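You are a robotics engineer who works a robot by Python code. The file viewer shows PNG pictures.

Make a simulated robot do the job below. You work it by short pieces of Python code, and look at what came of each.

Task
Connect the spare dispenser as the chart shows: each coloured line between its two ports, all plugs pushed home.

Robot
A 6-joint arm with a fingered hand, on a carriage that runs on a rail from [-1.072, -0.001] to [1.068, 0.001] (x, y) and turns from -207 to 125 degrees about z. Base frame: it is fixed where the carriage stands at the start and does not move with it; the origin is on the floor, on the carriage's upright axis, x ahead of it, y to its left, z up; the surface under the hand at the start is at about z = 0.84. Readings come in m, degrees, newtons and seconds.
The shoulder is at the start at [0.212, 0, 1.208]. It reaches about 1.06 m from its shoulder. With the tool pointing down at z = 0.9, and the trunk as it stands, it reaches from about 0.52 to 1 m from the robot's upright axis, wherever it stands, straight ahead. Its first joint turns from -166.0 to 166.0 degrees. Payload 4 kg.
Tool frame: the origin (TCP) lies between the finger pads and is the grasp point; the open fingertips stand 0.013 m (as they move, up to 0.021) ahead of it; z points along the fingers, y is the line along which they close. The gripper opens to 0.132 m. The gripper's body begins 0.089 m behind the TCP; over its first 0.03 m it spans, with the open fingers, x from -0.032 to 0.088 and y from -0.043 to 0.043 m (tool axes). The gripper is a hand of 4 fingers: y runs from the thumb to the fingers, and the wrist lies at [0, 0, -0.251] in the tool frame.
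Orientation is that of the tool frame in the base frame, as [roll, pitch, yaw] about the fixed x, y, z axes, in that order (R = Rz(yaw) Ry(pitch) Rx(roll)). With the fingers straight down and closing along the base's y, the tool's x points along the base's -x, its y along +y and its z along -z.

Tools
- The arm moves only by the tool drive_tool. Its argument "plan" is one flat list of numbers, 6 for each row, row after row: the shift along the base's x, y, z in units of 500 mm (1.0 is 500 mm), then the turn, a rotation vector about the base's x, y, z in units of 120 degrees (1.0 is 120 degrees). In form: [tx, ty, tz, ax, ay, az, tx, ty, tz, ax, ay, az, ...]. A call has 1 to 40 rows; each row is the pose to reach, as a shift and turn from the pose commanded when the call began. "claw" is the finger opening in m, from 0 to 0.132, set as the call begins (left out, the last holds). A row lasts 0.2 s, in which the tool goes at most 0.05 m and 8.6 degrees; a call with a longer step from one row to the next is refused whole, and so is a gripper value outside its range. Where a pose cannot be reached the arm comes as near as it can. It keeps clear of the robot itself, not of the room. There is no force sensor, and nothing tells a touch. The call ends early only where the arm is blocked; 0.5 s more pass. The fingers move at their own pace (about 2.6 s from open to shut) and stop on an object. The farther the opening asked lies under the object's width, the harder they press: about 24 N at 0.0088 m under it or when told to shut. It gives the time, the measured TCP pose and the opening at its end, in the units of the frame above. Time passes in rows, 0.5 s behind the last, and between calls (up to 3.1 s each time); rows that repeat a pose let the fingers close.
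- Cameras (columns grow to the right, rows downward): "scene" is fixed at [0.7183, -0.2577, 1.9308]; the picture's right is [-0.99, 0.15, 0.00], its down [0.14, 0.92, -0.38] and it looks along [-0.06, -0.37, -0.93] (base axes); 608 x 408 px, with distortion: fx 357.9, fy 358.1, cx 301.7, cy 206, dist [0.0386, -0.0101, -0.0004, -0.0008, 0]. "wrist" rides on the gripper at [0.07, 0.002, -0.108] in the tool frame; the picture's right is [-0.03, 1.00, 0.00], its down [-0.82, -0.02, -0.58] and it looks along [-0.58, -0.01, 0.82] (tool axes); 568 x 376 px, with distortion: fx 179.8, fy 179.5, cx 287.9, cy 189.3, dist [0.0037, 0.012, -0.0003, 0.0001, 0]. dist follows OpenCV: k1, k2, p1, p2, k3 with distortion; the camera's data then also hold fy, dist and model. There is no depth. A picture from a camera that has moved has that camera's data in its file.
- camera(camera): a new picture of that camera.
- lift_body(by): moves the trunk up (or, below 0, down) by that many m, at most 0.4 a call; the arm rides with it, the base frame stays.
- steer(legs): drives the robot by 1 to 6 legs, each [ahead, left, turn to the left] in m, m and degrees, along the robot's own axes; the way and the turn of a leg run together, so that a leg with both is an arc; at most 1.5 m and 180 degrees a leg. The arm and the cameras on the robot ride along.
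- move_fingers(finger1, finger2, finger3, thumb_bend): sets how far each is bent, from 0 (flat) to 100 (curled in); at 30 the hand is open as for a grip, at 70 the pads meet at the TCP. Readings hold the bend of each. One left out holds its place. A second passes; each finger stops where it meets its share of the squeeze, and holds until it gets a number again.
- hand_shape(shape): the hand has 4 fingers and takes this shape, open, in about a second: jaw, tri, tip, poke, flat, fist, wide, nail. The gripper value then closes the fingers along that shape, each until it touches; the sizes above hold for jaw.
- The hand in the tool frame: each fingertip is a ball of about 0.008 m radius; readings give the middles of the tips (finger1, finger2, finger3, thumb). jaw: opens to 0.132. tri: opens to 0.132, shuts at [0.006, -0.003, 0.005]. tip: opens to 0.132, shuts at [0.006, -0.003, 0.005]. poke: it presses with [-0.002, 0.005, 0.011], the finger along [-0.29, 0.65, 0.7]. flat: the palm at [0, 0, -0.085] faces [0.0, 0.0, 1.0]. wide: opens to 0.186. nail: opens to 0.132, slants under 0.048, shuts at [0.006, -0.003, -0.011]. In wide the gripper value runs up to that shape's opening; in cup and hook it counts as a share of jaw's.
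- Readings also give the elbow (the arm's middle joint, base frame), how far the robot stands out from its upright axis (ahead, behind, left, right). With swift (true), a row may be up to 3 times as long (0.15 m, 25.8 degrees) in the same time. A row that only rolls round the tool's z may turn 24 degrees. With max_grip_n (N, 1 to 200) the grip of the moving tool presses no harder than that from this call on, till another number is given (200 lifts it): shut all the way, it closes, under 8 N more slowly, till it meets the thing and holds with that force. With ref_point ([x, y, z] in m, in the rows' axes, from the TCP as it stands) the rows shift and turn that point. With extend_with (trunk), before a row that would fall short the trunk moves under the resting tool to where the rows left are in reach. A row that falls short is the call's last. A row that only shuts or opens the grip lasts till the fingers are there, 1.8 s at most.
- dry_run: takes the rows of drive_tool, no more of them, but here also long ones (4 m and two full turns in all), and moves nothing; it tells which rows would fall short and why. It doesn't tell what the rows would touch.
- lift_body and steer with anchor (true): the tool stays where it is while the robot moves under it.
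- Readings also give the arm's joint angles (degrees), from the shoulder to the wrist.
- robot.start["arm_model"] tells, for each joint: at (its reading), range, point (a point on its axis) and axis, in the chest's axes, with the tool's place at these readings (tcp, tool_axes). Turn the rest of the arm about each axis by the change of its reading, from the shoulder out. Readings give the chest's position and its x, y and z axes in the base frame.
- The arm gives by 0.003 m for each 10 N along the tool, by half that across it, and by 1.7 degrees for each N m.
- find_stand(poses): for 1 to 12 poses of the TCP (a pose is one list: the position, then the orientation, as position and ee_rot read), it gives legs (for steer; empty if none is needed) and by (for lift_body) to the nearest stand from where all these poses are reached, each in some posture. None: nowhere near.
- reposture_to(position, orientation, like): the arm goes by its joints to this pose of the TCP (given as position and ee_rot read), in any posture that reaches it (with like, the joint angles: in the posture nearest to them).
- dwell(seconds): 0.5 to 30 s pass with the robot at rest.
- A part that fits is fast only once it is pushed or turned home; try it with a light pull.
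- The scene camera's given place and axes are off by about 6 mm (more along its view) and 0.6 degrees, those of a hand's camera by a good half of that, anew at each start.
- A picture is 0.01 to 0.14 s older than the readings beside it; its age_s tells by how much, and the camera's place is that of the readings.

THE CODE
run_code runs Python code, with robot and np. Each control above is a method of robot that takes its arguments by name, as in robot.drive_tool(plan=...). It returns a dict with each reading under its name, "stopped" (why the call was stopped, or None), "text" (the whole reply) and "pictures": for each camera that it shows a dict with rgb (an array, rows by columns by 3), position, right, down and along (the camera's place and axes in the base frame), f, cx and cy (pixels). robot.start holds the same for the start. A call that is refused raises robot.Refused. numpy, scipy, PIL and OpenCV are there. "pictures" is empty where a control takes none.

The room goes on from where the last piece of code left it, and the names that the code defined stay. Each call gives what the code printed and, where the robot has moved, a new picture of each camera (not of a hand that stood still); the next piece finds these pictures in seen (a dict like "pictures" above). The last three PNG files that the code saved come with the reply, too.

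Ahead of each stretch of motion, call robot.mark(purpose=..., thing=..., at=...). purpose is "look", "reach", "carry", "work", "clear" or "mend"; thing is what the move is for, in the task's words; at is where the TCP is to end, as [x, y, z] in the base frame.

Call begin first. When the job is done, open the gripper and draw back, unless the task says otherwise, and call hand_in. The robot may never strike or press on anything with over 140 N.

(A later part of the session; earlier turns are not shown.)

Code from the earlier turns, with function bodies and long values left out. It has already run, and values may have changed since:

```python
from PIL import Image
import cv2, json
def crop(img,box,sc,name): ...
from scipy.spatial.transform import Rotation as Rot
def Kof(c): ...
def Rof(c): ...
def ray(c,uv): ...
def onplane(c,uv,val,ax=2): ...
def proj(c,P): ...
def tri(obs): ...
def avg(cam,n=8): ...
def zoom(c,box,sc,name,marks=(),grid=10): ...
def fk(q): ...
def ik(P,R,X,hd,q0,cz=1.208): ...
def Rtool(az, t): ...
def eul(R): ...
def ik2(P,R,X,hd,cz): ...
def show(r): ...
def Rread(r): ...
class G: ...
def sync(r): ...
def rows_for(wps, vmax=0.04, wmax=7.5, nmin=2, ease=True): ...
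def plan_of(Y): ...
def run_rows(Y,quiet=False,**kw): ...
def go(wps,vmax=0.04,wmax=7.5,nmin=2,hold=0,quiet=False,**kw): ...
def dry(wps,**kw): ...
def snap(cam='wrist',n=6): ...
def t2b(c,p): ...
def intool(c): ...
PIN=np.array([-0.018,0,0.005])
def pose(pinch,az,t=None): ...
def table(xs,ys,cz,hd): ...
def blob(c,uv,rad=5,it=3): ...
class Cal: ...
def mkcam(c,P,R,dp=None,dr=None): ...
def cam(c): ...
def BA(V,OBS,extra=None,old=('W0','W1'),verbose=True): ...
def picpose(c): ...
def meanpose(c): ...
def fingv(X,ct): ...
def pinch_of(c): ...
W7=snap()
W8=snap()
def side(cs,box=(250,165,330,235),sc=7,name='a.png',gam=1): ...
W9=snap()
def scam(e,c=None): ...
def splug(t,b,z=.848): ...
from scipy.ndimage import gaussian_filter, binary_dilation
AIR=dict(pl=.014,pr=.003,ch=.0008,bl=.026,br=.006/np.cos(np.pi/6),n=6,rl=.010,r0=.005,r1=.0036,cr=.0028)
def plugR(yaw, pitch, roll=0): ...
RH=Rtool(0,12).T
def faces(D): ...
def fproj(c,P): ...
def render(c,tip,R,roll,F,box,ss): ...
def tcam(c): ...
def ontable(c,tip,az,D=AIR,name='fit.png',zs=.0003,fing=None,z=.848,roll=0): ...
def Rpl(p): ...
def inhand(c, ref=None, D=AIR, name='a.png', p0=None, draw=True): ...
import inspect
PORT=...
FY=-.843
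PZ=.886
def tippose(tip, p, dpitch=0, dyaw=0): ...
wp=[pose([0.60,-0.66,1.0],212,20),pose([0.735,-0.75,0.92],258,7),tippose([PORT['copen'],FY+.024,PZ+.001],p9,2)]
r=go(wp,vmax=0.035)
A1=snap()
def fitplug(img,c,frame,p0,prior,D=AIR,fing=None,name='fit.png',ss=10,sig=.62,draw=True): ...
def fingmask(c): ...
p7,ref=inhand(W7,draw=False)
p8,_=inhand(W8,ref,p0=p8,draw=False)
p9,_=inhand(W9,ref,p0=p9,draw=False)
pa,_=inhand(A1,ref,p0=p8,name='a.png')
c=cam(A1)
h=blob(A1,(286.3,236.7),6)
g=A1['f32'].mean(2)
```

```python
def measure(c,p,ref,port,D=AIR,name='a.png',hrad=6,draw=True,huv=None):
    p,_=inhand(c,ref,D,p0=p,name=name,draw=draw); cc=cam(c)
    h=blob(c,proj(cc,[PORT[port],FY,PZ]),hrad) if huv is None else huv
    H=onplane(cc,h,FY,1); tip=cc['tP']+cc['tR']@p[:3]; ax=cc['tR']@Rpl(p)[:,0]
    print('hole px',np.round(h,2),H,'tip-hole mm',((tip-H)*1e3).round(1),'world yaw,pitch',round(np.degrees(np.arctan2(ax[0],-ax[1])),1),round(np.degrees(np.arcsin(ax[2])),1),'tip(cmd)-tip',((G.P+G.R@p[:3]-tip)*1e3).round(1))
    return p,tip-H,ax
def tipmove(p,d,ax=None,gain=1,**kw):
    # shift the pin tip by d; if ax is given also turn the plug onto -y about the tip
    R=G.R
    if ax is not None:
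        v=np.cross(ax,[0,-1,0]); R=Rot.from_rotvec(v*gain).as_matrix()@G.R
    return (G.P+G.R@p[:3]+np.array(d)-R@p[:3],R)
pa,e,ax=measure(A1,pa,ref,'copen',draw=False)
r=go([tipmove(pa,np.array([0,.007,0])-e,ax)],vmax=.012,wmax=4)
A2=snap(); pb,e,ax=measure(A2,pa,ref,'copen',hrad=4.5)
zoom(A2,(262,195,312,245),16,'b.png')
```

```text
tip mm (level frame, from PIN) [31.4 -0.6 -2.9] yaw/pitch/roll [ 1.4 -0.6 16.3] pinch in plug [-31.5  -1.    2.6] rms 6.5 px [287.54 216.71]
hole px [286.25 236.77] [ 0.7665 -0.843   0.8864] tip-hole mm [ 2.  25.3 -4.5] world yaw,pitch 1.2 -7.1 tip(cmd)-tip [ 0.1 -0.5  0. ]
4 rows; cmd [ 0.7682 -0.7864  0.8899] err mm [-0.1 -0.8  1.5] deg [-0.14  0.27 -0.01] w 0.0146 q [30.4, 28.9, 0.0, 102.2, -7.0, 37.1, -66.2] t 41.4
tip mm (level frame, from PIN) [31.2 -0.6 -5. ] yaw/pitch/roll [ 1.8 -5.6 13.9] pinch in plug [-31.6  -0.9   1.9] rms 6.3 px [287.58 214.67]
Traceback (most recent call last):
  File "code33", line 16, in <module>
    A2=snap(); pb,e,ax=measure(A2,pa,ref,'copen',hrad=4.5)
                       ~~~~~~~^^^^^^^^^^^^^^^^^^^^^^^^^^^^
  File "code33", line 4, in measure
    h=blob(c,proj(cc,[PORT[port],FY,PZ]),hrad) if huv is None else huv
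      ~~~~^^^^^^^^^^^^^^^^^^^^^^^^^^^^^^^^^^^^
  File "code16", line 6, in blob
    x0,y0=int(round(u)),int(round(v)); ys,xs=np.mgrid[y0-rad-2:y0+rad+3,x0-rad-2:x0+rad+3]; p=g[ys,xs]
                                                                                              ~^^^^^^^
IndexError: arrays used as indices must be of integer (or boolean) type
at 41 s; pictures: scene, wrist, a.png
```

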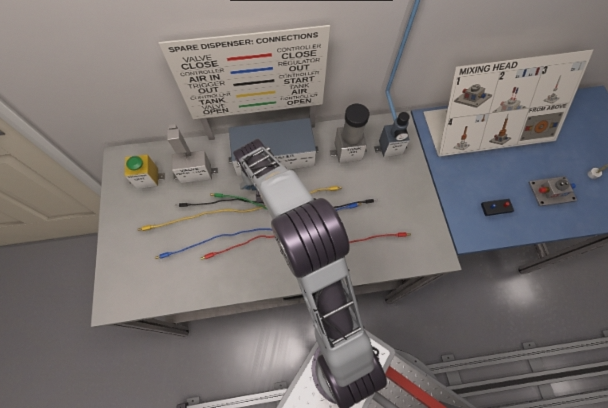

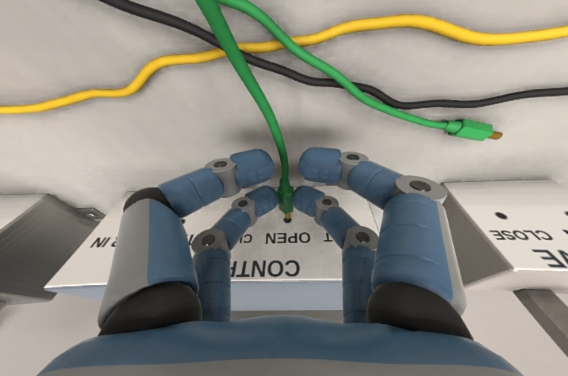

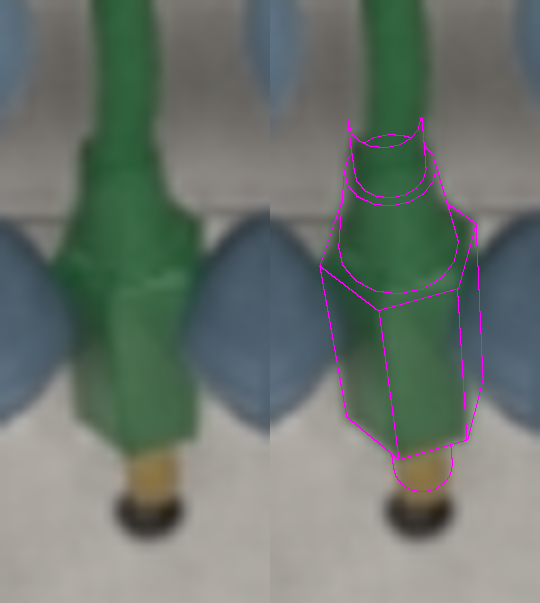

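```python
def discmask(cc,H,r,box,ss=10,sig=.62):
    a=np.linspace(0,2*np.pi,40,endpoint=False);uv=proj(cc,np.array(H)+np.c_[np.cos(a),0*a,np.sin(a)]*r)
    x0,y0,x1,y1=box;L=np.zeros(((y1-y0)*ss,(x1-x0)*ss),np.uint8)
    cv2.fillConvexPoly(L,np.round((((uv-[x0,y0])+.5)*ss-.5)*16).astype(np.int32),255,cv2.LINE_AA,4)
    return gaussian_filter(cv2.resize(L.astype(np.float32)/255,(x1-x0,y1-y0),interpolation=cv2.INTER_AREA),sig)
def fithole(c,H0,p=None,D=AIR,r=None,r0=.0036):
    cc=cam(c);u=np.round(proj(cc,H0)).astype(int);box=(u[0]-9,u[1]-9,u[0]+10,u[1]+9);g=c['f32'][box[1]:box[3],box[0]:box[2]].mean(2);k=np.ones(g.shape,bool)
    if p is not None:
        ct=tcam(c);ct['Rm']=Rof(ct);L=render(ct,p[:3]+Rpl(p)[:,0]*.001,Rpl(p),p[5],faces(D),box,4)
        k=gaussian_filter(cv2.resize((L>0).astype(np.float32),g.shape[::-1],interpolation=cv2.INTER_AREA),.7)<.08
    ys,xs=np.mgrid[:g.shape[0],:g.shape[1]]
    def f(x):
        m=discmask(cc,[x[0]*1e-3+H0[0],FY,x[1]*1e-3+H0[2]],x[2]*1e-3,box);bg=x[3]+x[4]*(xs-9)+x[5]*(ys-9)
        return np.r_[(bg*(1-m*x[6])-g)[k]/5,(x[6]-.85)/.05,0 if r is None else (x[2]-r*1e3)/.03]
    best=min([(np.sum(f([a,b,(r or r0)*1e3,np.median(g[k]),0,0,.85])**2),a,b) for a in np.arange(-3,3.1,1) for b in np.arange(-3,3.1,1)])
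    x=np.array([best[1],best[2],(r or r0)*1e3,np.median(g[k]),0,0,.85]);st=np.array([.15,.15,.1,1,.1,.1,.01])
    for it in range(8):
        J=np.array([(f(x+d)-f(x-d))/2 for d in np.diag(st)]).T;x=x-np.clip(np.linalg.lstsq(J,f(x),rcond=None)[0],-8,8)*st
    H=np.array([x[0]*1e-3+H0[0],FY,x[1]*1e-3+H0[2]])
    return H,x[2]*1e-3,x[6],f(x).std()*5
print(fithole(A1,[PORT['copen'],FY,PZ]))
RH_AIR=fithole(A1,[PORT['copen'],FY,PZ])[1]
import re
def unhole(c,H,r,dark,p,D):
    # paint the hole out of the picture outside the plug, so the plug fit sees a plain face
    cc=cam(c);u=np.round(proj(cc,H)).astype(int);box=(u[0]-9,u[1]-9,u[0]+10,u[1]+9);m=discmask(cc,H,r,box,sig=.01) 
    return box
HOLE=None
_fit=fitplug
def fitplug(img,c,frame,p0,prior,D=AIR,fing=None,name='fit.png',ss=10,sig=.62,draw=True):
    c=dict(c);c['Rm']=Rof(c);F=faces(D);p=np.array(p0,float)
    Rp=lambda p:frame@plugR(p[3],p[4])
    ends=fproj(c,np.array([p[:3],p[:3]-Rp(p)[:,0]*.052])); lo=np.floor(ends.min(0)-13).astype(int);hi=np.ceil(ends.max(0)+13).astype(int)
    box=(lo[0],lo[1],hi[0],hi[1]);I=img[lo[1]:hi[1],lo[0]:hi[0]];h,w=I.shape[:2];ys,xs=np.mgrid[lo[1]:hi[1],lo[0]:hi[0]]
    ok=np.ones((h,w),bool)
    for f_ in (fing or []): ok&=np.hypot(xs-f_[0],ys-f_[1])>f_[2]
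    hm=np.zeros((h,w),np.float32) if G.hole is None else discmask(G.hole[0],G.hole[1],G.hole[2],box,sig=.01)*G.hole[3]
    hb=gaussian_filter(hm,sig)
    def masks(p,labs=None):
        L=render(c,p[:3],Rp(p),p[5],F,box,ss)
        if labs is None: labs=[l for l in np.unique(L) if l>0]
        a=lambda m:cv2.resize(m.astype(np.float32),(w,h),interpolation=cv2.INTER_AREA); g=lambda m:gaussian_filter(m,sig); al=a(L>0)
        return np.stack([g(a(L==l)) for l in labs]+[g(al),g((1-al)*(1-hm))],-1),labs
    st=np.array([.00015,.00015,.00015,.5,.5,3])
    for it in range(10):
        M,labs=masks(p);sil=M[...,-2]>.5
        e=fproj(c,np.array([p[:3],p[:3]-Rp(p)[:,0]*(D['pl']+D['bl']+D['rl']+.0015)]));u=(e[1]-e[0])/np.linalg.norm(e[1]-e[0])
        front=((xs-e[1,0])*u[0]+(ys-e[1,1])*u[1])<0
        out=~binary_dilation(sil,iterations=3 if it<3 else 2)&ok&front&(hb<.04)
        den=gaussian_filter(out*1.,1.2)+1e-3*gaussian_filter(out*1.,4)+1e-12
        BG=np.stack([(gaussian_filter(I[...,k]*out,1.2)+1e-3*gaussian_filter(I[...,k]*out,4))/den for k in range(3)],-1)
        k=binary_dilation(sil,iterations=2)&front&ok
        def res(M):
            Y=I[k]-M[...,-1][k][:,None]*BG[k];B=M[...,:-2][k];mu=Y.sum(0)/B.sum()
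            col=mu+np.linalg.solve(B.T@B+.03*np.eye(B.shape[1]),B.T@(Y-B.sum(1)[:,None]*mu)); return (Y-B@col).ravel()
        r0=res(M);sd=max(r0.std(),2)*5
        J=[];JP=[]
        for j in range(6):
            d=np.zeros(6);d[j]=st[j];J.append((res(masks(p+d,labs)[0])-res(masks(p-d,labs)[0]))/2/sd);JP.append((prior(p+d)-prior(p-d))/2)
        wr=1/np.sqrt(1+(r0/(2*r0.std()))**2)
        J=np.r_[np.array(J).T*wr[:,None],np.array(JP).T];rr=np.r_[r0/sd*wr,prior(p)]
        dp=-np.linalg.solve(J.T@J+1e-3*np.eye(6),J.T@rr);dp=np.clip(dp*1.2,-6,6);p=p+dp*st
    if draw:
        z=12;L=render(c,p[:3],Rp(p),p[5],F,box,z);Z=cv2.resize(np.clip((I/255)**.7*255,0,255).astype(np.uint8),None,fx=z,fy=z,interpolation=cv2.INTER_CUBIC)
        g=np.digitize(L,[1,17,41,42,51,52]);g=np.where((L>16)&(L<41)&(D['n']<9),L,g);ed=(np.diff(g,axis=0,append=0)!=0)|(np.diff(g,axis=1,append=0)!=0)
        Z2=Z.copy();Z2[ed]=(255,0,255)
        if G.hole is not None:
            a=np.linspace(0,2*np.pi,40);uv=proj(G.hole[0],G.hole[1]+np.c_[np.cos(a),0*a,np.sin(a)]*G.hole[2]);cv2.polylines(Z2,[np.round((uv-lo+.5)*z-.5).astype(np.int32)],True,(0,255,255),1)
        Image.fromarray(np.concatenate([Z,Z2],1)).save(name)
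    return p,r0.std(),np.sqrt(np.diag(np.linalg.inv(J.T@J)))*st
G.hole=None
def measure(c,p,ref,port,D=AIR,name='a.png',draw=True,rh=None):
    cc=cam(c); H,r_,dk,e=fithole(c,[PORT[port],FY,PZ],p,D,rh or RH_AIR); G.hole=(cc,H,r_,dk)
    try: p,_=inhand(c,ref,D,p0=p,name=name,draw=draw)
    finally: G.hole=None
    tip=cc['tP']+cc['tR']@p[:3]; ax=cc['tR']@Rpl(p)[:,0]
    print('hole px',proj(cc,H).round(2),H,'rms',round(e,1),'| tip-hole mm',((tip-H)*1e3).round(1),'| world yaw,pitch',round(np.degrees(np.arctan2(ax[0],-ax[1])),1),round(np.degrees(np.arcsin(ax[2])),1),'| tip(cmd)-tip',((G.P+G.R@p[:3]-tip)*1e3).round(1))
    return p,tip-H,ax
pb,e,ax=measure(A2,pa+[0,0,.001,0,-3,0],ref,'copen')
g=A2['f32'].mean(2);print(g[275:287,284:290].mean(1).round(0));print(onplane(cam(A2),(287,280),FY,1))
```

```text
(array([ 0.7665, -0.843 ,  0.8864]), np.float64(0.003573754205457975), np.float64(0.8264633027590271), np.float64(3.5889387063807625))
tip mm (level frame, from PIN) [31.3 -0.4 -4.5] yaw/pitch/roll [ 2.  -4.3 15.2] pinch in plug [-31.6  -0.9   2.1] rms 6.7 px [287.75 215.19]
hole px [287.15 219.2 ] [ 0.7658 -0.843   0.8854] rms 3.3 | tip-hole mm [ 0.8  6.3 -0.4] | world yaw,pitch 0.9 -3.5 | tip(cmd)-tip [ 0.2  0.3 -0.1]
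[114. 149. 162. 172. 205. 176. 160. 131. 135. 140. 140. 141.]
[ 0.7657 -0.843   0.939 ]
at 41 s; pictures: a.png
```

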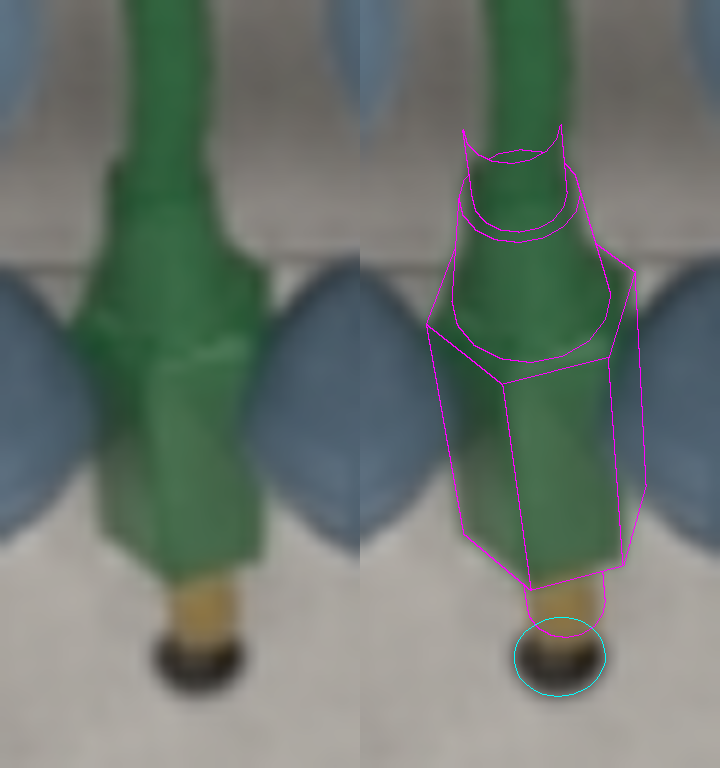

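```python
robot.mark(purpose='work',thing='green plug into CONTROLLER OPEN',at=[0.767,-0.807,0.89])
r=go([tipmove(pb,[-.0007,-.003,0]),tipmove(pb,[-.0007,-.0095,0])],vmax=.004)
A3=snap(); pc,_=inhand(A3,ref,p0=pb,draw=False)
def both(cs,box=(267,180,307,232),sc=12,name='a.png'): side(cs,box,sc,name,gam=.7)
both([A2,A3]); cc=cam(A3); print(proj(cc,[.7658,FY,.8856]), cc['tP']+cc['tR']@pc[:3])
```

```text
4 rows; cmd [ 0.7675 -0.7959  0.8899] err mm [-1.1 -0.4 -0.1] deg [-0.14  0.27  0.09] w 0.0146 q [30.8, 29.9, 0.0, 100.6, -6.7, 37.7, -66.9] t 42.5
tip mm (level frame, from PIN) [31.2  0.6 -3.1] yaw/pitch/roll [ 3.7 -1.9 20.3] pinch in plug [-31.4  -1.    2.1] rms 6.8 px [288.84 216.34]
[287.8612 213.9601] [ 0.7666 -0.8453  0.8867]
at 43 s; pictures: scene, wrist, a.png
```

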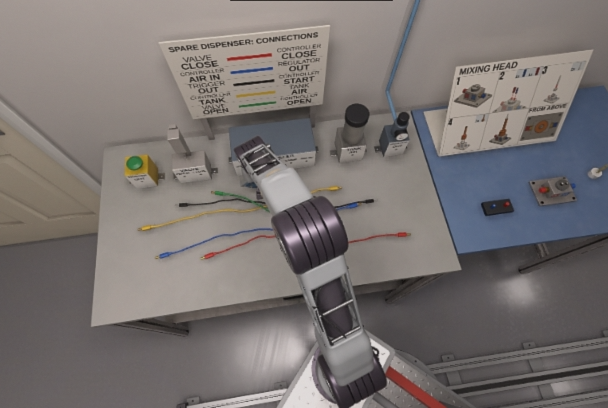

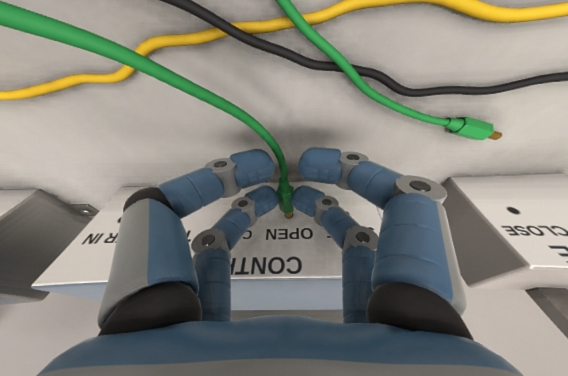

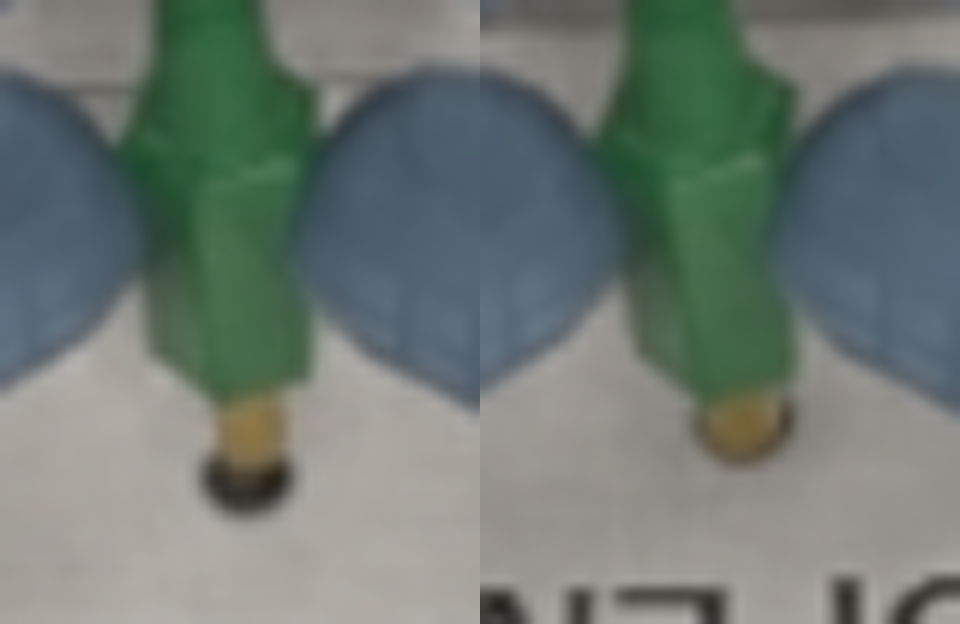

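```python
r=go([tipmove(pc,[.001,-.005,0]),tipmove(pc,[.001,-.0145,0])],vmax=.004); show(r)
A4=snap(); both([A3,A4])
cc=cam(A4); g=A4['f32'].mean(2); print(onplane(cc,(287,260+np.argmax(g[260:285,284:290].mean(1))),FY,1))
```

```text
6 rows; cmd [ 0.7685 -0.8104  0.8899] err mm [-0.5  0.3  2.2] deg [-0.24  0.27 -0.01] w 0.0147 q [31.0, 31.3, 0.0, 97.7, -6.5, 39.0, -67.4] t 44.4
stopped None; clock 44.4; position [0.768, -0.8101, 0.8921]; ee_rot [-179.8, 12.9, 88.9]; width 0.0147; shape fingers; bend [71.0, 71.0, 67.0, 93.0]; fingertips [[0.0188, 0.0154, -0.0108], [-0.0176, 0.006, 0.0033], [-0.0183, -0.013, 0.0049], [0.018, -0.0157, -0.0103]]; joint angles [31.0, 31.3, 0.0, 97.7, -6.5, 39.0, -67.4]; chest position [0.6042, -0.2071, 1.0008]; robot x, y, heading [0.3745, 0.0013, -42.0]; 
[ 0.7676 -0.843   0.9391]
at 45 s; pictures: scene, wrist, a.png
```

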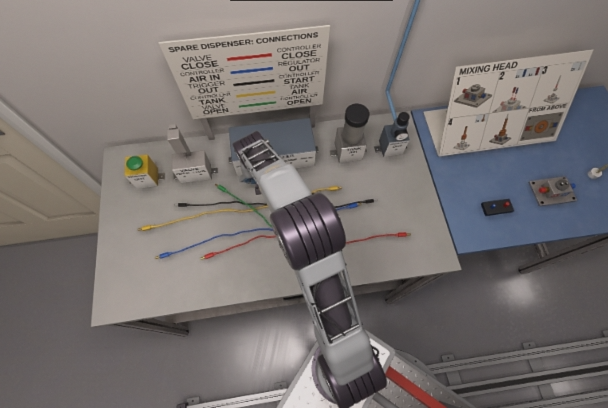

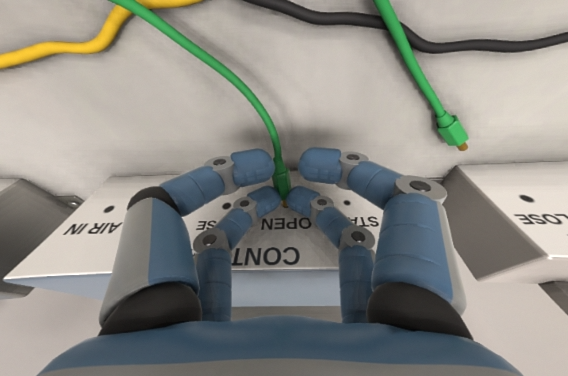

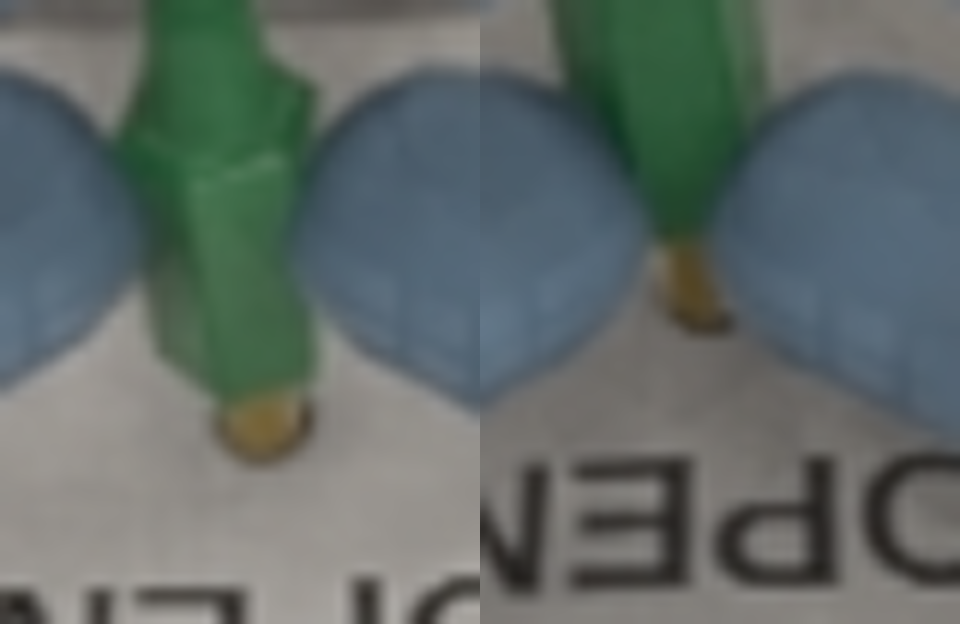

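```python
both([A4],box=(245,135,325,235),sc=11,name='b.png')
ct=tcam(A4)
pr=lambda p:np.r_[((cc['tP']+cc['tR']@p[:3])-[.7665,-.8455,.886])/np.array([.002,.0015,.001]),p[5]/60]
tip0=(np.array([.7665,-.8455,.886])-cc['tP'])@cc['tR']
pd,e_,sd=fitplug(A4['f32'],ct,RH,[*tip0,8,20,25],pr,AIR,fingmask(A4)+[(288,206,4)],'a.png'); print(pd,e_,(A4['tips'][1:3]-pd[:3])@Rpl(pd)*1e3)
```

```text
[-0.0344 -0.0016  0.0129  6.9961 17.8861 14.1698] 6.452472981922823 [[-14.7017   9.83    10.9363]
 [-16.3791  -9.1525   9.986 ]]
at 45 s; pictures: b.png, a.png
```

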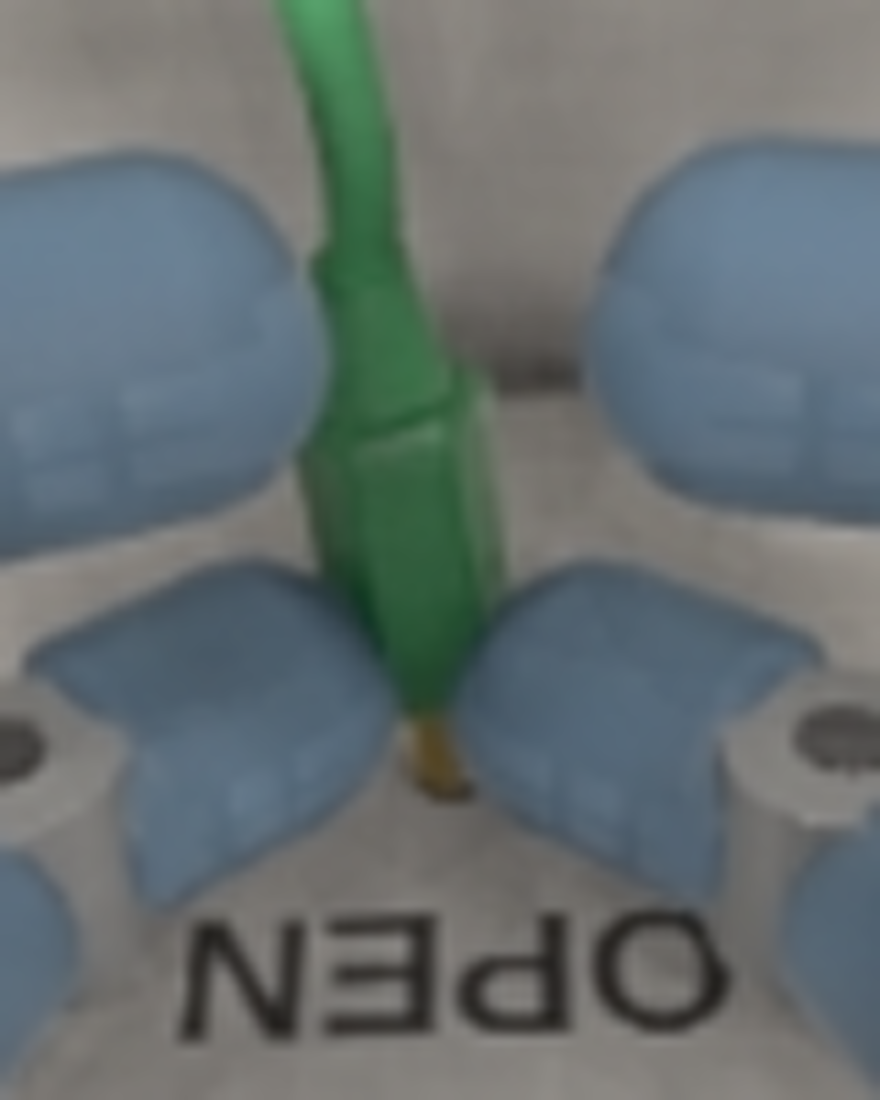

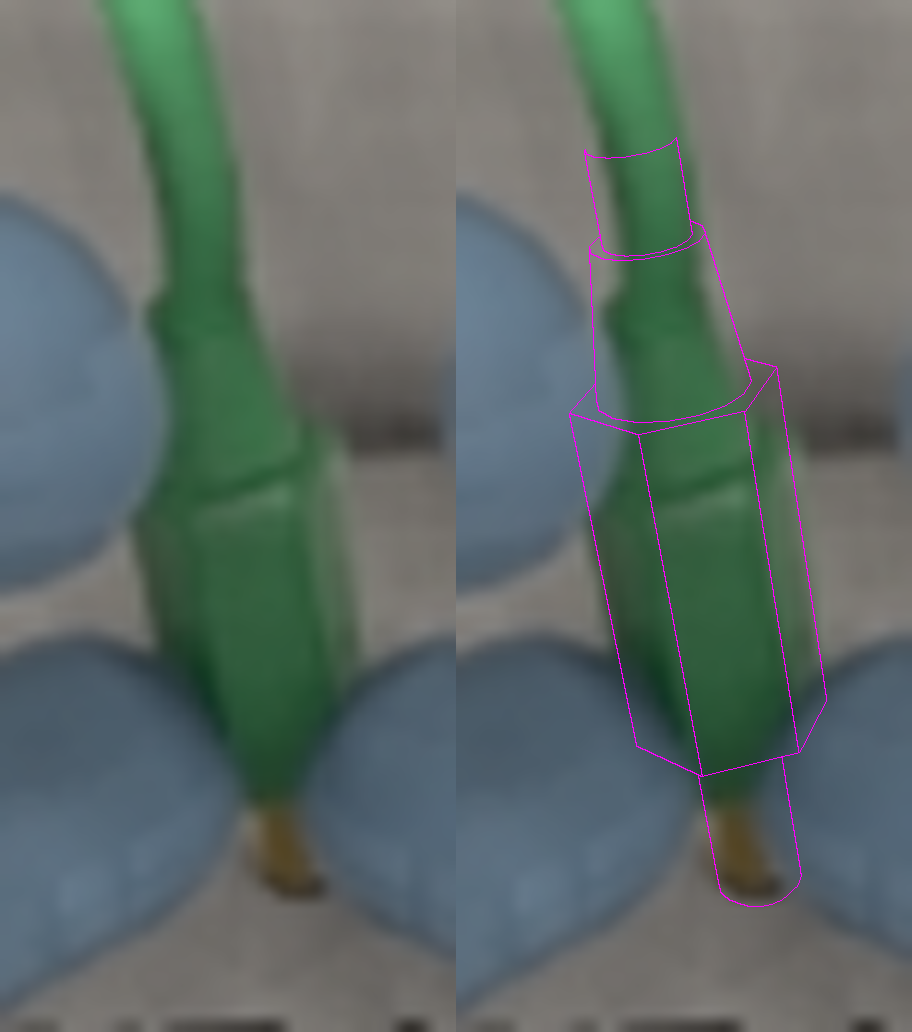

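```python
robot.mark(purpose='mend',thing='green plug at CONTROLLER OPEN: grip anew',at=[0.767,-0.79,0.882])
r=robot.move_fingers(finger2=63,finger3=63); G.r=r; show(r)
A5=snap(); both([A4,A5],box=(255,145,315,225),sc=11,name='b.png')
```

```text
stopped None; clock 46.0; position [0.7682, -0.8103, 0.8901]; ee_rot [-179.8, 12.9, 88.9]; width 0.0144; shape fingers; bend [71.0, 63.0, 63.0, 92.0]; fingertips [[0.0188, 0.0154, -0.0108], [-0.0183, 0.0203, 0.0054], [-0.0174, -0.0199, 0.0044], [0.018, -0.0157, -0.0103]]; joint angles [31.1, 31.4, 0.0, 97.7, -6.5, 38.9, -67.5]; chest position [0.6042, -0.2072, 1.0007]; robot x, y, heading [0.3745, 0.0013, -42.0];
at 46 s; pictures: scene, wrist, b.png
```

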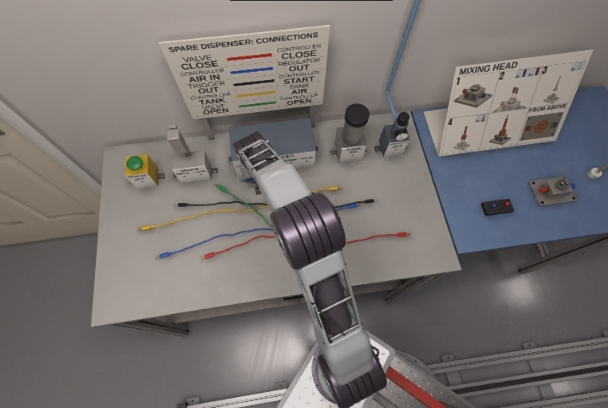

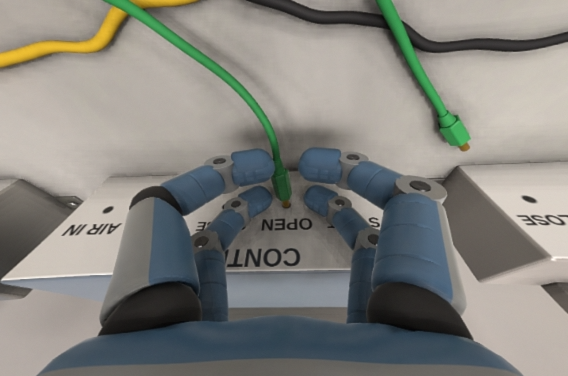

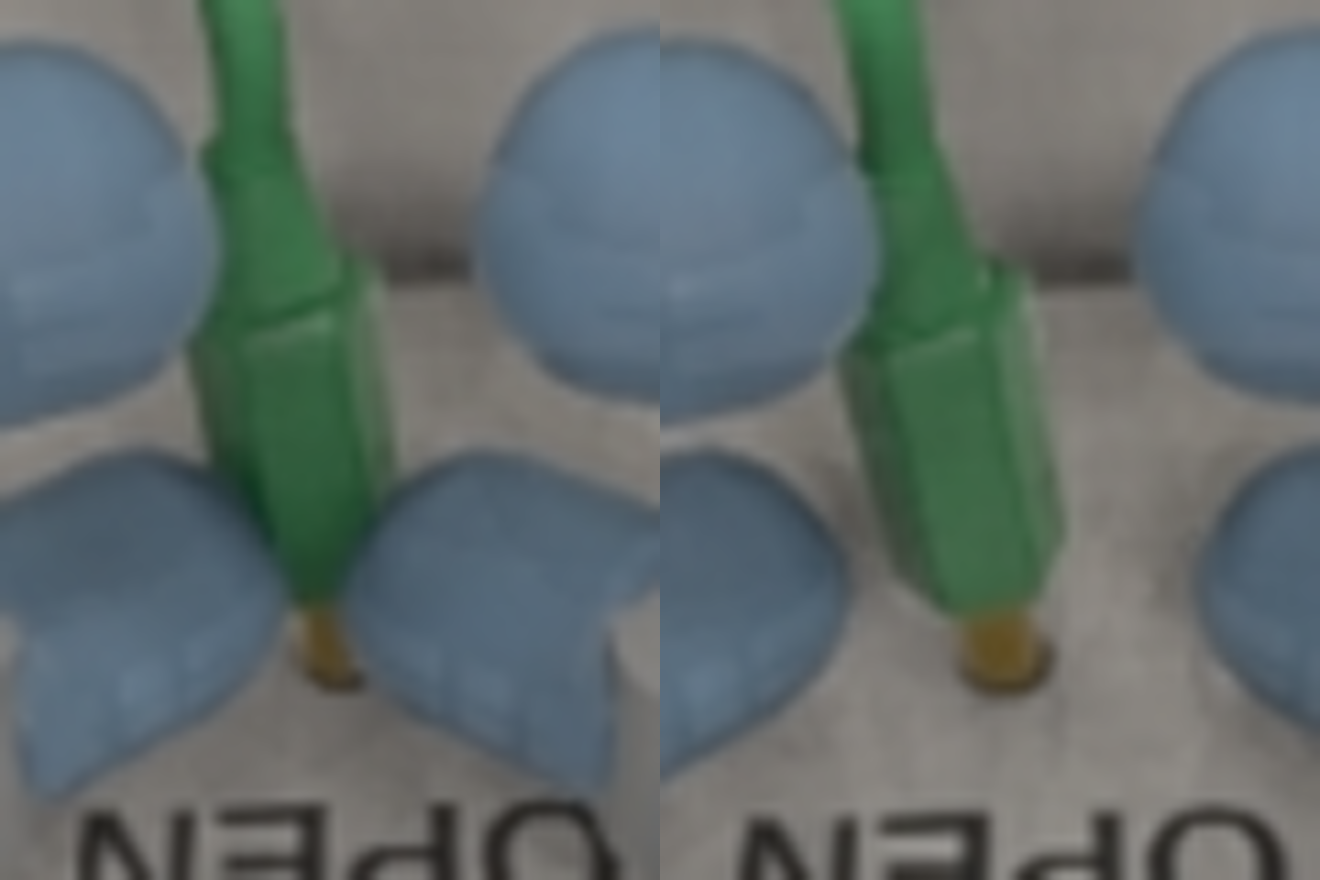

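```python
def inport(c,port,depth,yaw=0,pitch=0,roll=0,D=AIR,name='a.png',H=None,fing=None,rh=None):
    cc=cam(c)
    if H is None: H=np.array([PORT[port],FY,PZ])
    FR=plugR(-90,0)
    def pr(p):
        a=(FR@plugR(p[3],p[4]))[:,0];q=p[:3]+a*(FY-p[1])/a[1]; return np.r_[(q-H)[[0,2]]/.0005,p[5]/90]
    a=(FR@plugR(yaw,pitch))[:,0]
    D2=dict(D);D2['pl']=max(D['pl']-depth,.002);D2['ch']=.0001
    # only the part outside the face is drawn: fit with the visible pin, then read the depth from the body's place
    p,e,sd=fitplug(c['f32'],cc,FR,[*(H+a*(depth-D['pl']+D2['pl'])),yaw,pitch,roll],pr,D2,(fingmask(c) if fing is None else fing)+[(*proj(cc,H),4.5)],name)
    a=(FR@plugR(p[3],p[4]))[:,0];front=p[:3]-a*D2['pl']
    print('body front',front,'gap mm',round((front[1]-FY)/-a[1]*1e3,1),'yaw,pitch,roll',p[3:].round(1),'rms',round(e,1),'sd',sd.round(4))
    return front,a
cc=cam(A5);Hh=onplane(cc,(286.2,204.4),FY,1);print(Hh)
fr,a5=inport(A5,'copen',.003,9,8,22,H=Hh)
```

```text
[ 0.7656 -0.843   0.8859]
body front [ 0.7641 -0.8322  0.8842] gap mm 10.9 yaw,pitch,roll [ 6.2  6.2 13.9] rms 4.2 sd [0.0002 0.0008 0.0003 0.3984 1.6405 1.6538]
at 46 s; pictures: a.png
```

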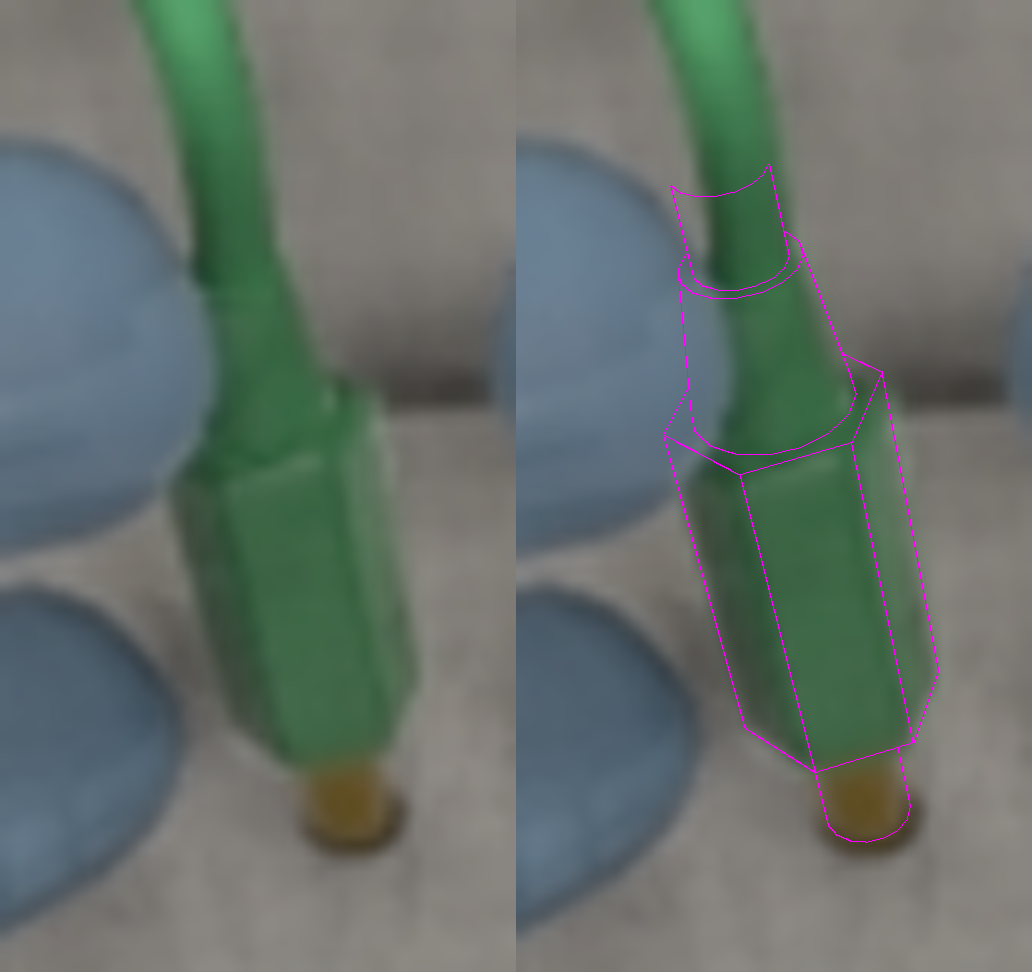

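```python
tgt=fr-a5*.030; print(tgt, pinch_of(A5), G.P+G.R@PIN)
r=go([pose(tgt+[0,0,-.0003],-90,12)],vmax=.012)
A6=snap(n=4); print(pinch_of(A6))
r=robot.move_fingers(finger2=80,finger3=80); G.r=r; show(r)
A7=snap(); both([A6,A7],box=(257,165,317,235),sc=11,name='b.png')
```

```text
[ 0.7608 -0.8025  0.8809] [ 0.7672 -0.8298  0.8889] [ 0.7682 -0.8291  0.889 ]
4 rows; cmd [ 0.7608 -0.7839  0.8818] err mm [-1.1  0.1 -1.4] deg [-0.4   0.1  -0.22] w 0.0144 q [31.2, 29.1, 0.0, 103.2, -6.2, 36.1, -68.3] t 47.3
[ 0.7597 -0.802   0.8803]
stopped None; clock 48.4; position [0.7596, -0.7836, 0.88]; ee_rot [-179.8, 12.1, 89.8]; width 0.0149; shape fingers; bend [71.0, 71.0, 71.0, 55.0]; fingertips [[0.0188, 0.0154, -0.0108], [-0.0179, 0.008, 0.0007], [-0.0183, -0.0076, 0.0021], [0.018, -0.0157, -0.0103]]; joint angles [31.2, 29.2, 0.0, 103.3, -6.2, 36.1, -68.4]; chest position [0.6042, -0.2071, 1.0008]; robot x, y, heading [0.3745, 0.0013, -42.0];
at 49 s; pictures: scene, wrist, b.png
```

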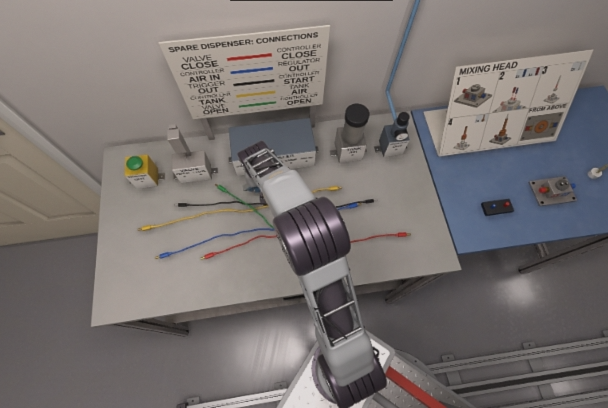

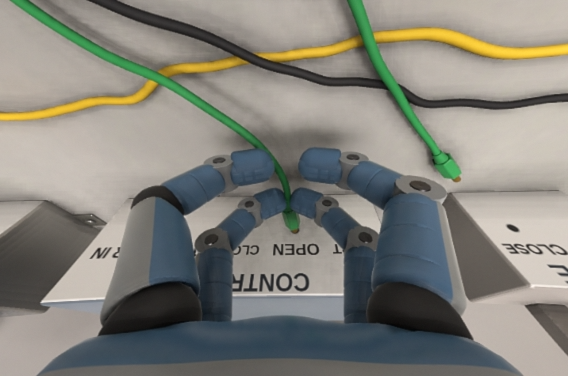

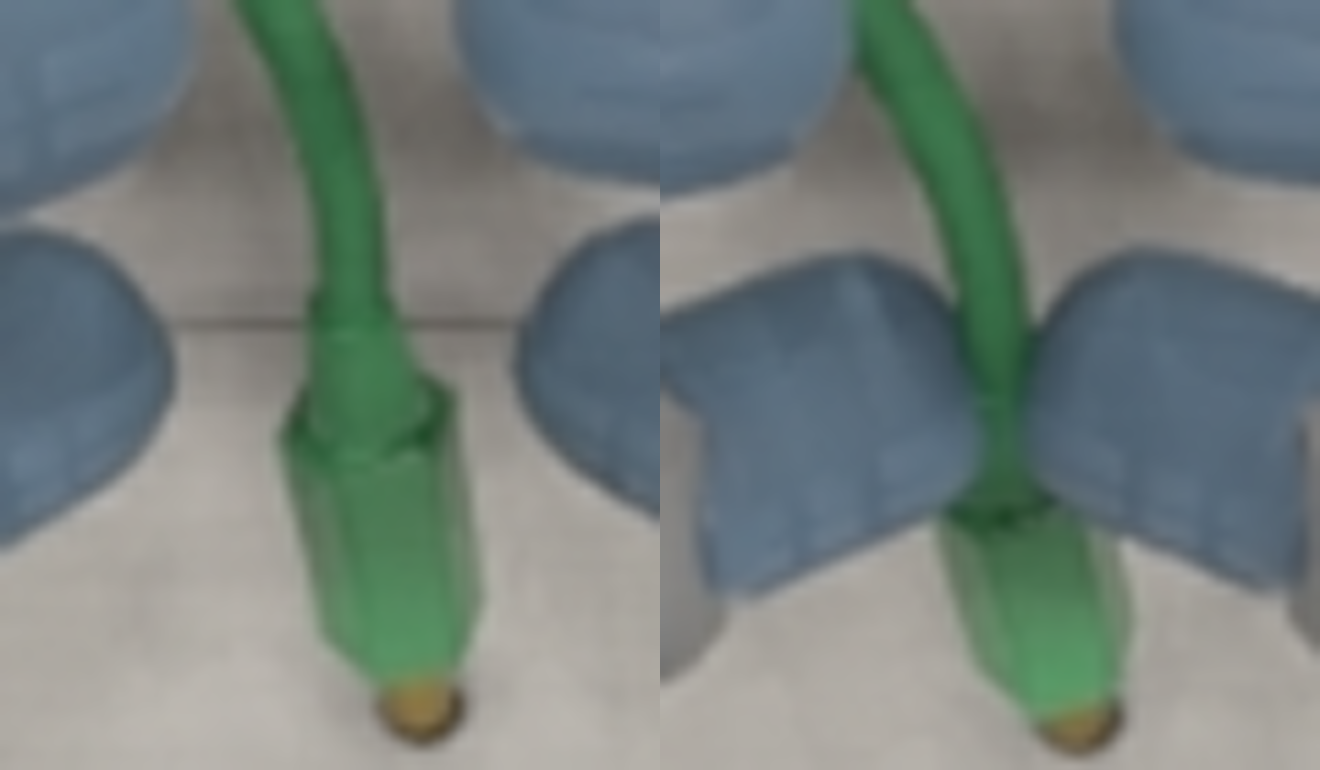

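```python
Hh6=onplane(cam(A6),(257+421/11-.5,165+707/11-.5),FY,1);Hh7=onplane(cam(A7),(257+(1081-660)/11-.5,165+719/11-.5),FY,1);print(Hh6,Hh7)
fr6,a6=inport(A6,'copen',.003,6,6,22,H=Hh6,name='b.png')
fr7,a7=inport(A7,'copen',.003,7,-3,22,H=Hh7,fing=[(274,204,15),(301,204,15),(288,200,10),(259,167,18),(316,165,20)])
cc=cam(A7);print(cc['tP']+A7['tips'][1:3]@cc['tR'].T, fr7-a7*.025)
```

```text
[ 0.7653 -0.843   0.8849] [ 0.7652 -0.843   0.8854]
body front [ 0.764  -0.8303  0.884 ] gap mm 12.8 yaw,pitch,roll [ 5.5  2.9 14.3] rms 6.4 sd [0.0002 0.0008 0.0004 0.3475 1.0346 2.2333]
body front [ 0.7636 -0.8246  0.8897] gap mm 19.0 yaw,pitch,roll [  4.3 -13.9  19.3] rms 7.4 sd [0.0003 0.002  0.0008 0.8761 1.0703 2.9208]
[[ 0.7676 -0.8009  0.884 ]
 [ 0.752  -0.8015  0.8828]] [ 0.7618 -0.8004  0.8957]
at 49 s; pictures: b.png, a.png
```

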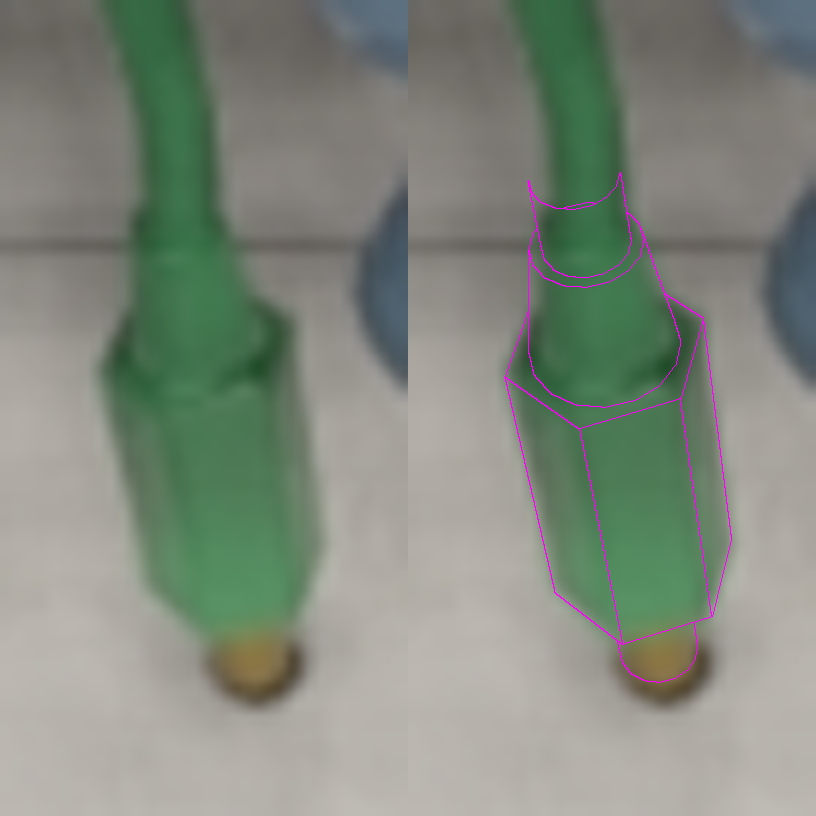

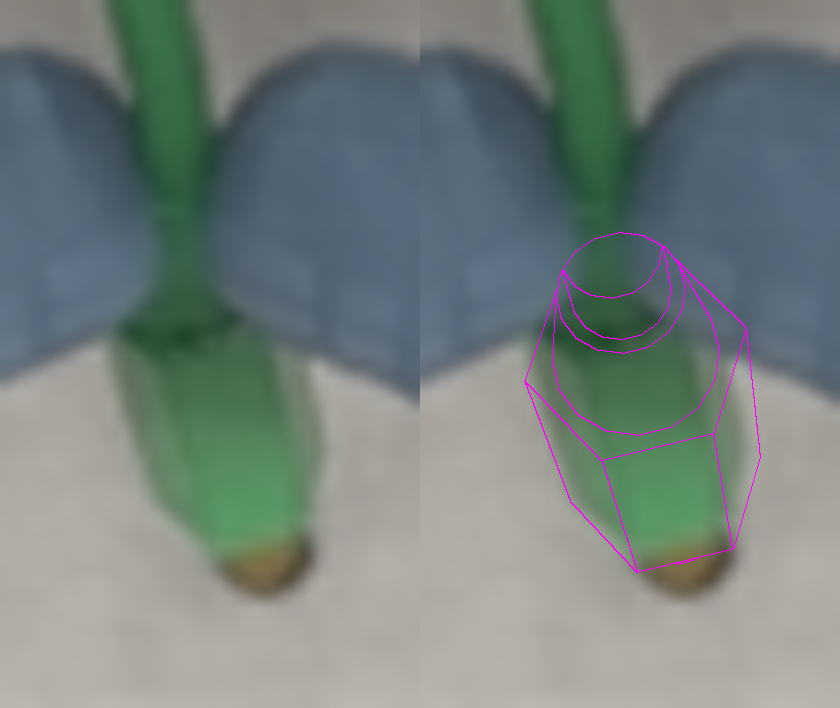

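```python
robot.mark(purpose='work',thing='green plug into CONTROLLER OPEN',at=[0.766,-0.80,0.884])
def sh(*ds,**kw): return go([(G.P+np.array(d,float),G.R) for d in ds],**kw)
r=sh([.0045,-.001,.001],[.005,-.008,.001],vmax=.006); show(r)
A8=snap(); both([A7,A8],box=(257,175,317,245),sc=11,name='b.png')
```

```text
4 rows; cmd [ 0.7658 -0.7919  0.8828] err mm [-1.3  2.8 -1. ] deg [ 0.    0.2  -0.34] w 0.0147 q [31.0, 29.9, 0.0, 101.7, -6.2, 37.0, -68.1] t 50.1
stopped None; clock 50.1; position [0.7645, -0.7891, 0.8818]; ee_rot [-179.8, 12.0, 89.7]; width 0.0147; shape fingers; bend [71.0, 71.0, 71.0, 56.0]; fingertips [[0.0188, 0.0154, -0.0108], [-0.0179, 0.008, 0.0007], [-0.018, -0.0082, 0.0011], [0.018, -0.0157, -0.0103]]; joint angles [31.0, 29.9, 0.0, 101.7, -6.2, 37.0, -68.1]; chest position [0.6043, -0.207, 1.0008]; robot x, y, heading [0.3745, 0.0014, -42.0];
at 50 s; pictures: scene, wrist, b.png
```

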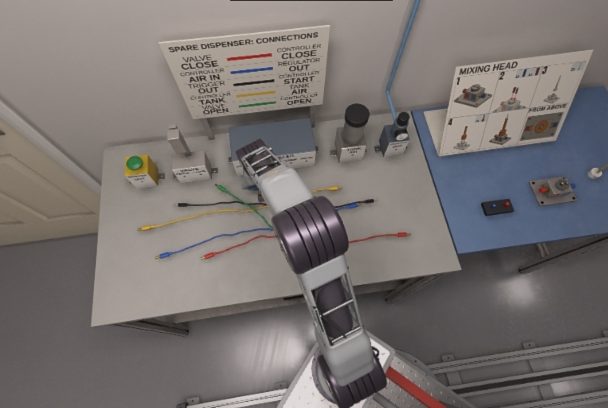

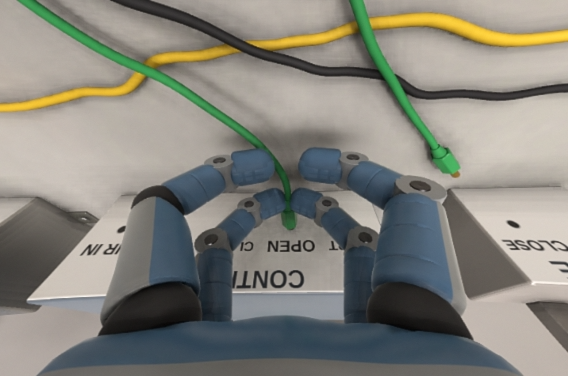

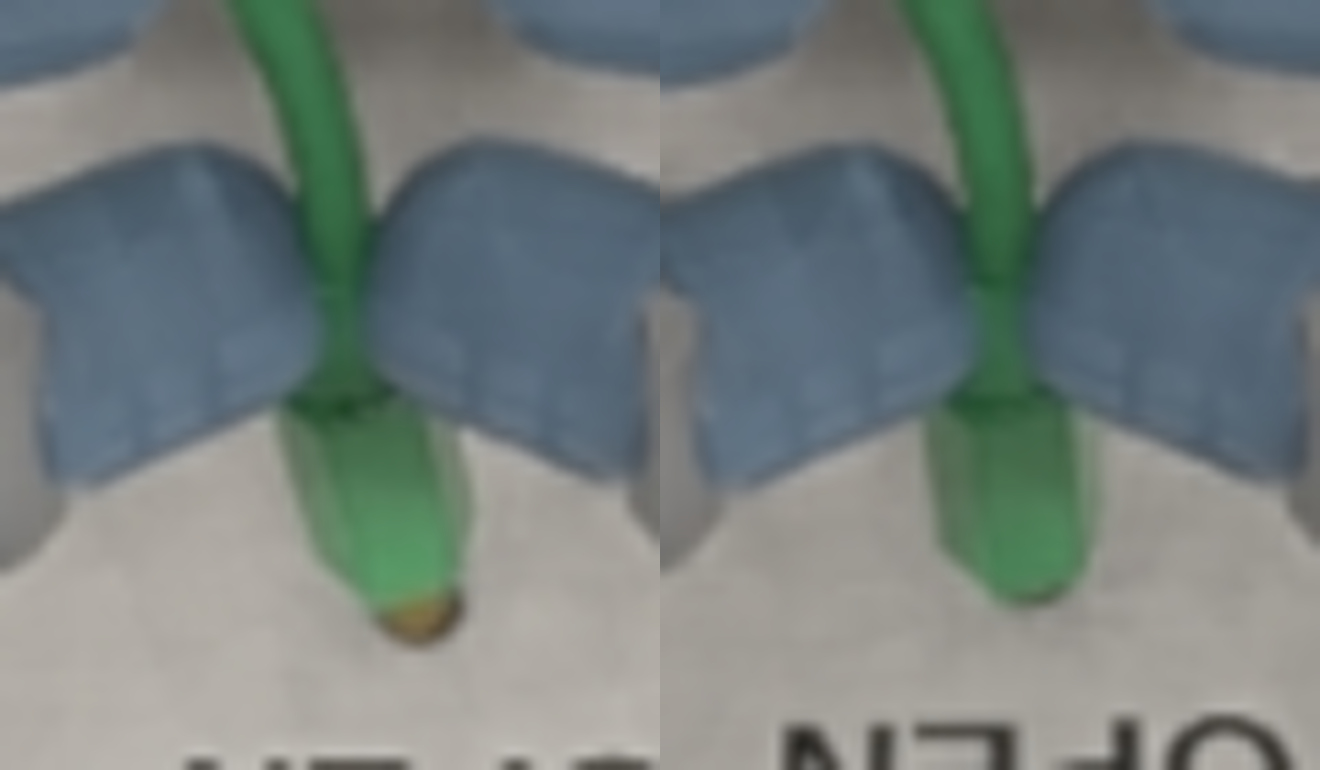

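```python
r=sh([.0005,-.008,.0005],vmax=.004,nmin=2); show(r)
A9=snap(); both([A8,A9],box=(257,175,317,245),sc=11,name='b.png')
print(pinch_of(A7),pinch_of(A8),pinch_of(A9))
```

```text
4 rows; cmd [ 0.7663 -0.7999  0.8833] err mm [-1.3  5.8 -0.8] deg [ 0.1   0.2  -0.34] w 0.0147 q [31.1, 30.6, 0.0, 100.5, -6.0, 37.7, -68.4] t 51.0
stopped None; clock 51.0; position [0.765, -0.7941, 0.8825]; ee_rot [-179.8, 11.9, 89.7]; width 0.0147; shape fingers; bend [71.0, 71.0, 71.0, 56.0]; fingertips [[0.0188, 0.0154, -0.0108], [-0.0179, 0.008, 0.0007], [-0.018, -0.0082, 0.0011], [0.018, -0.0157, -0.0103]]; joint angles [31.1, 30.6, 0.0, 100.5, -6.0, 37.7, -68.4]; chest position [0.6043, -0.2068, 1.0008]; robot x, y, heading [0.3745, 0.0014, -42.0]; 
[ 0.7595 -0.8019  0.8799] [ 0.7639 -0.8085  0.8813] [ 0.7652 -0.8125  0.8808]
at 51 s; pictures: scene, wrist, b.png
```

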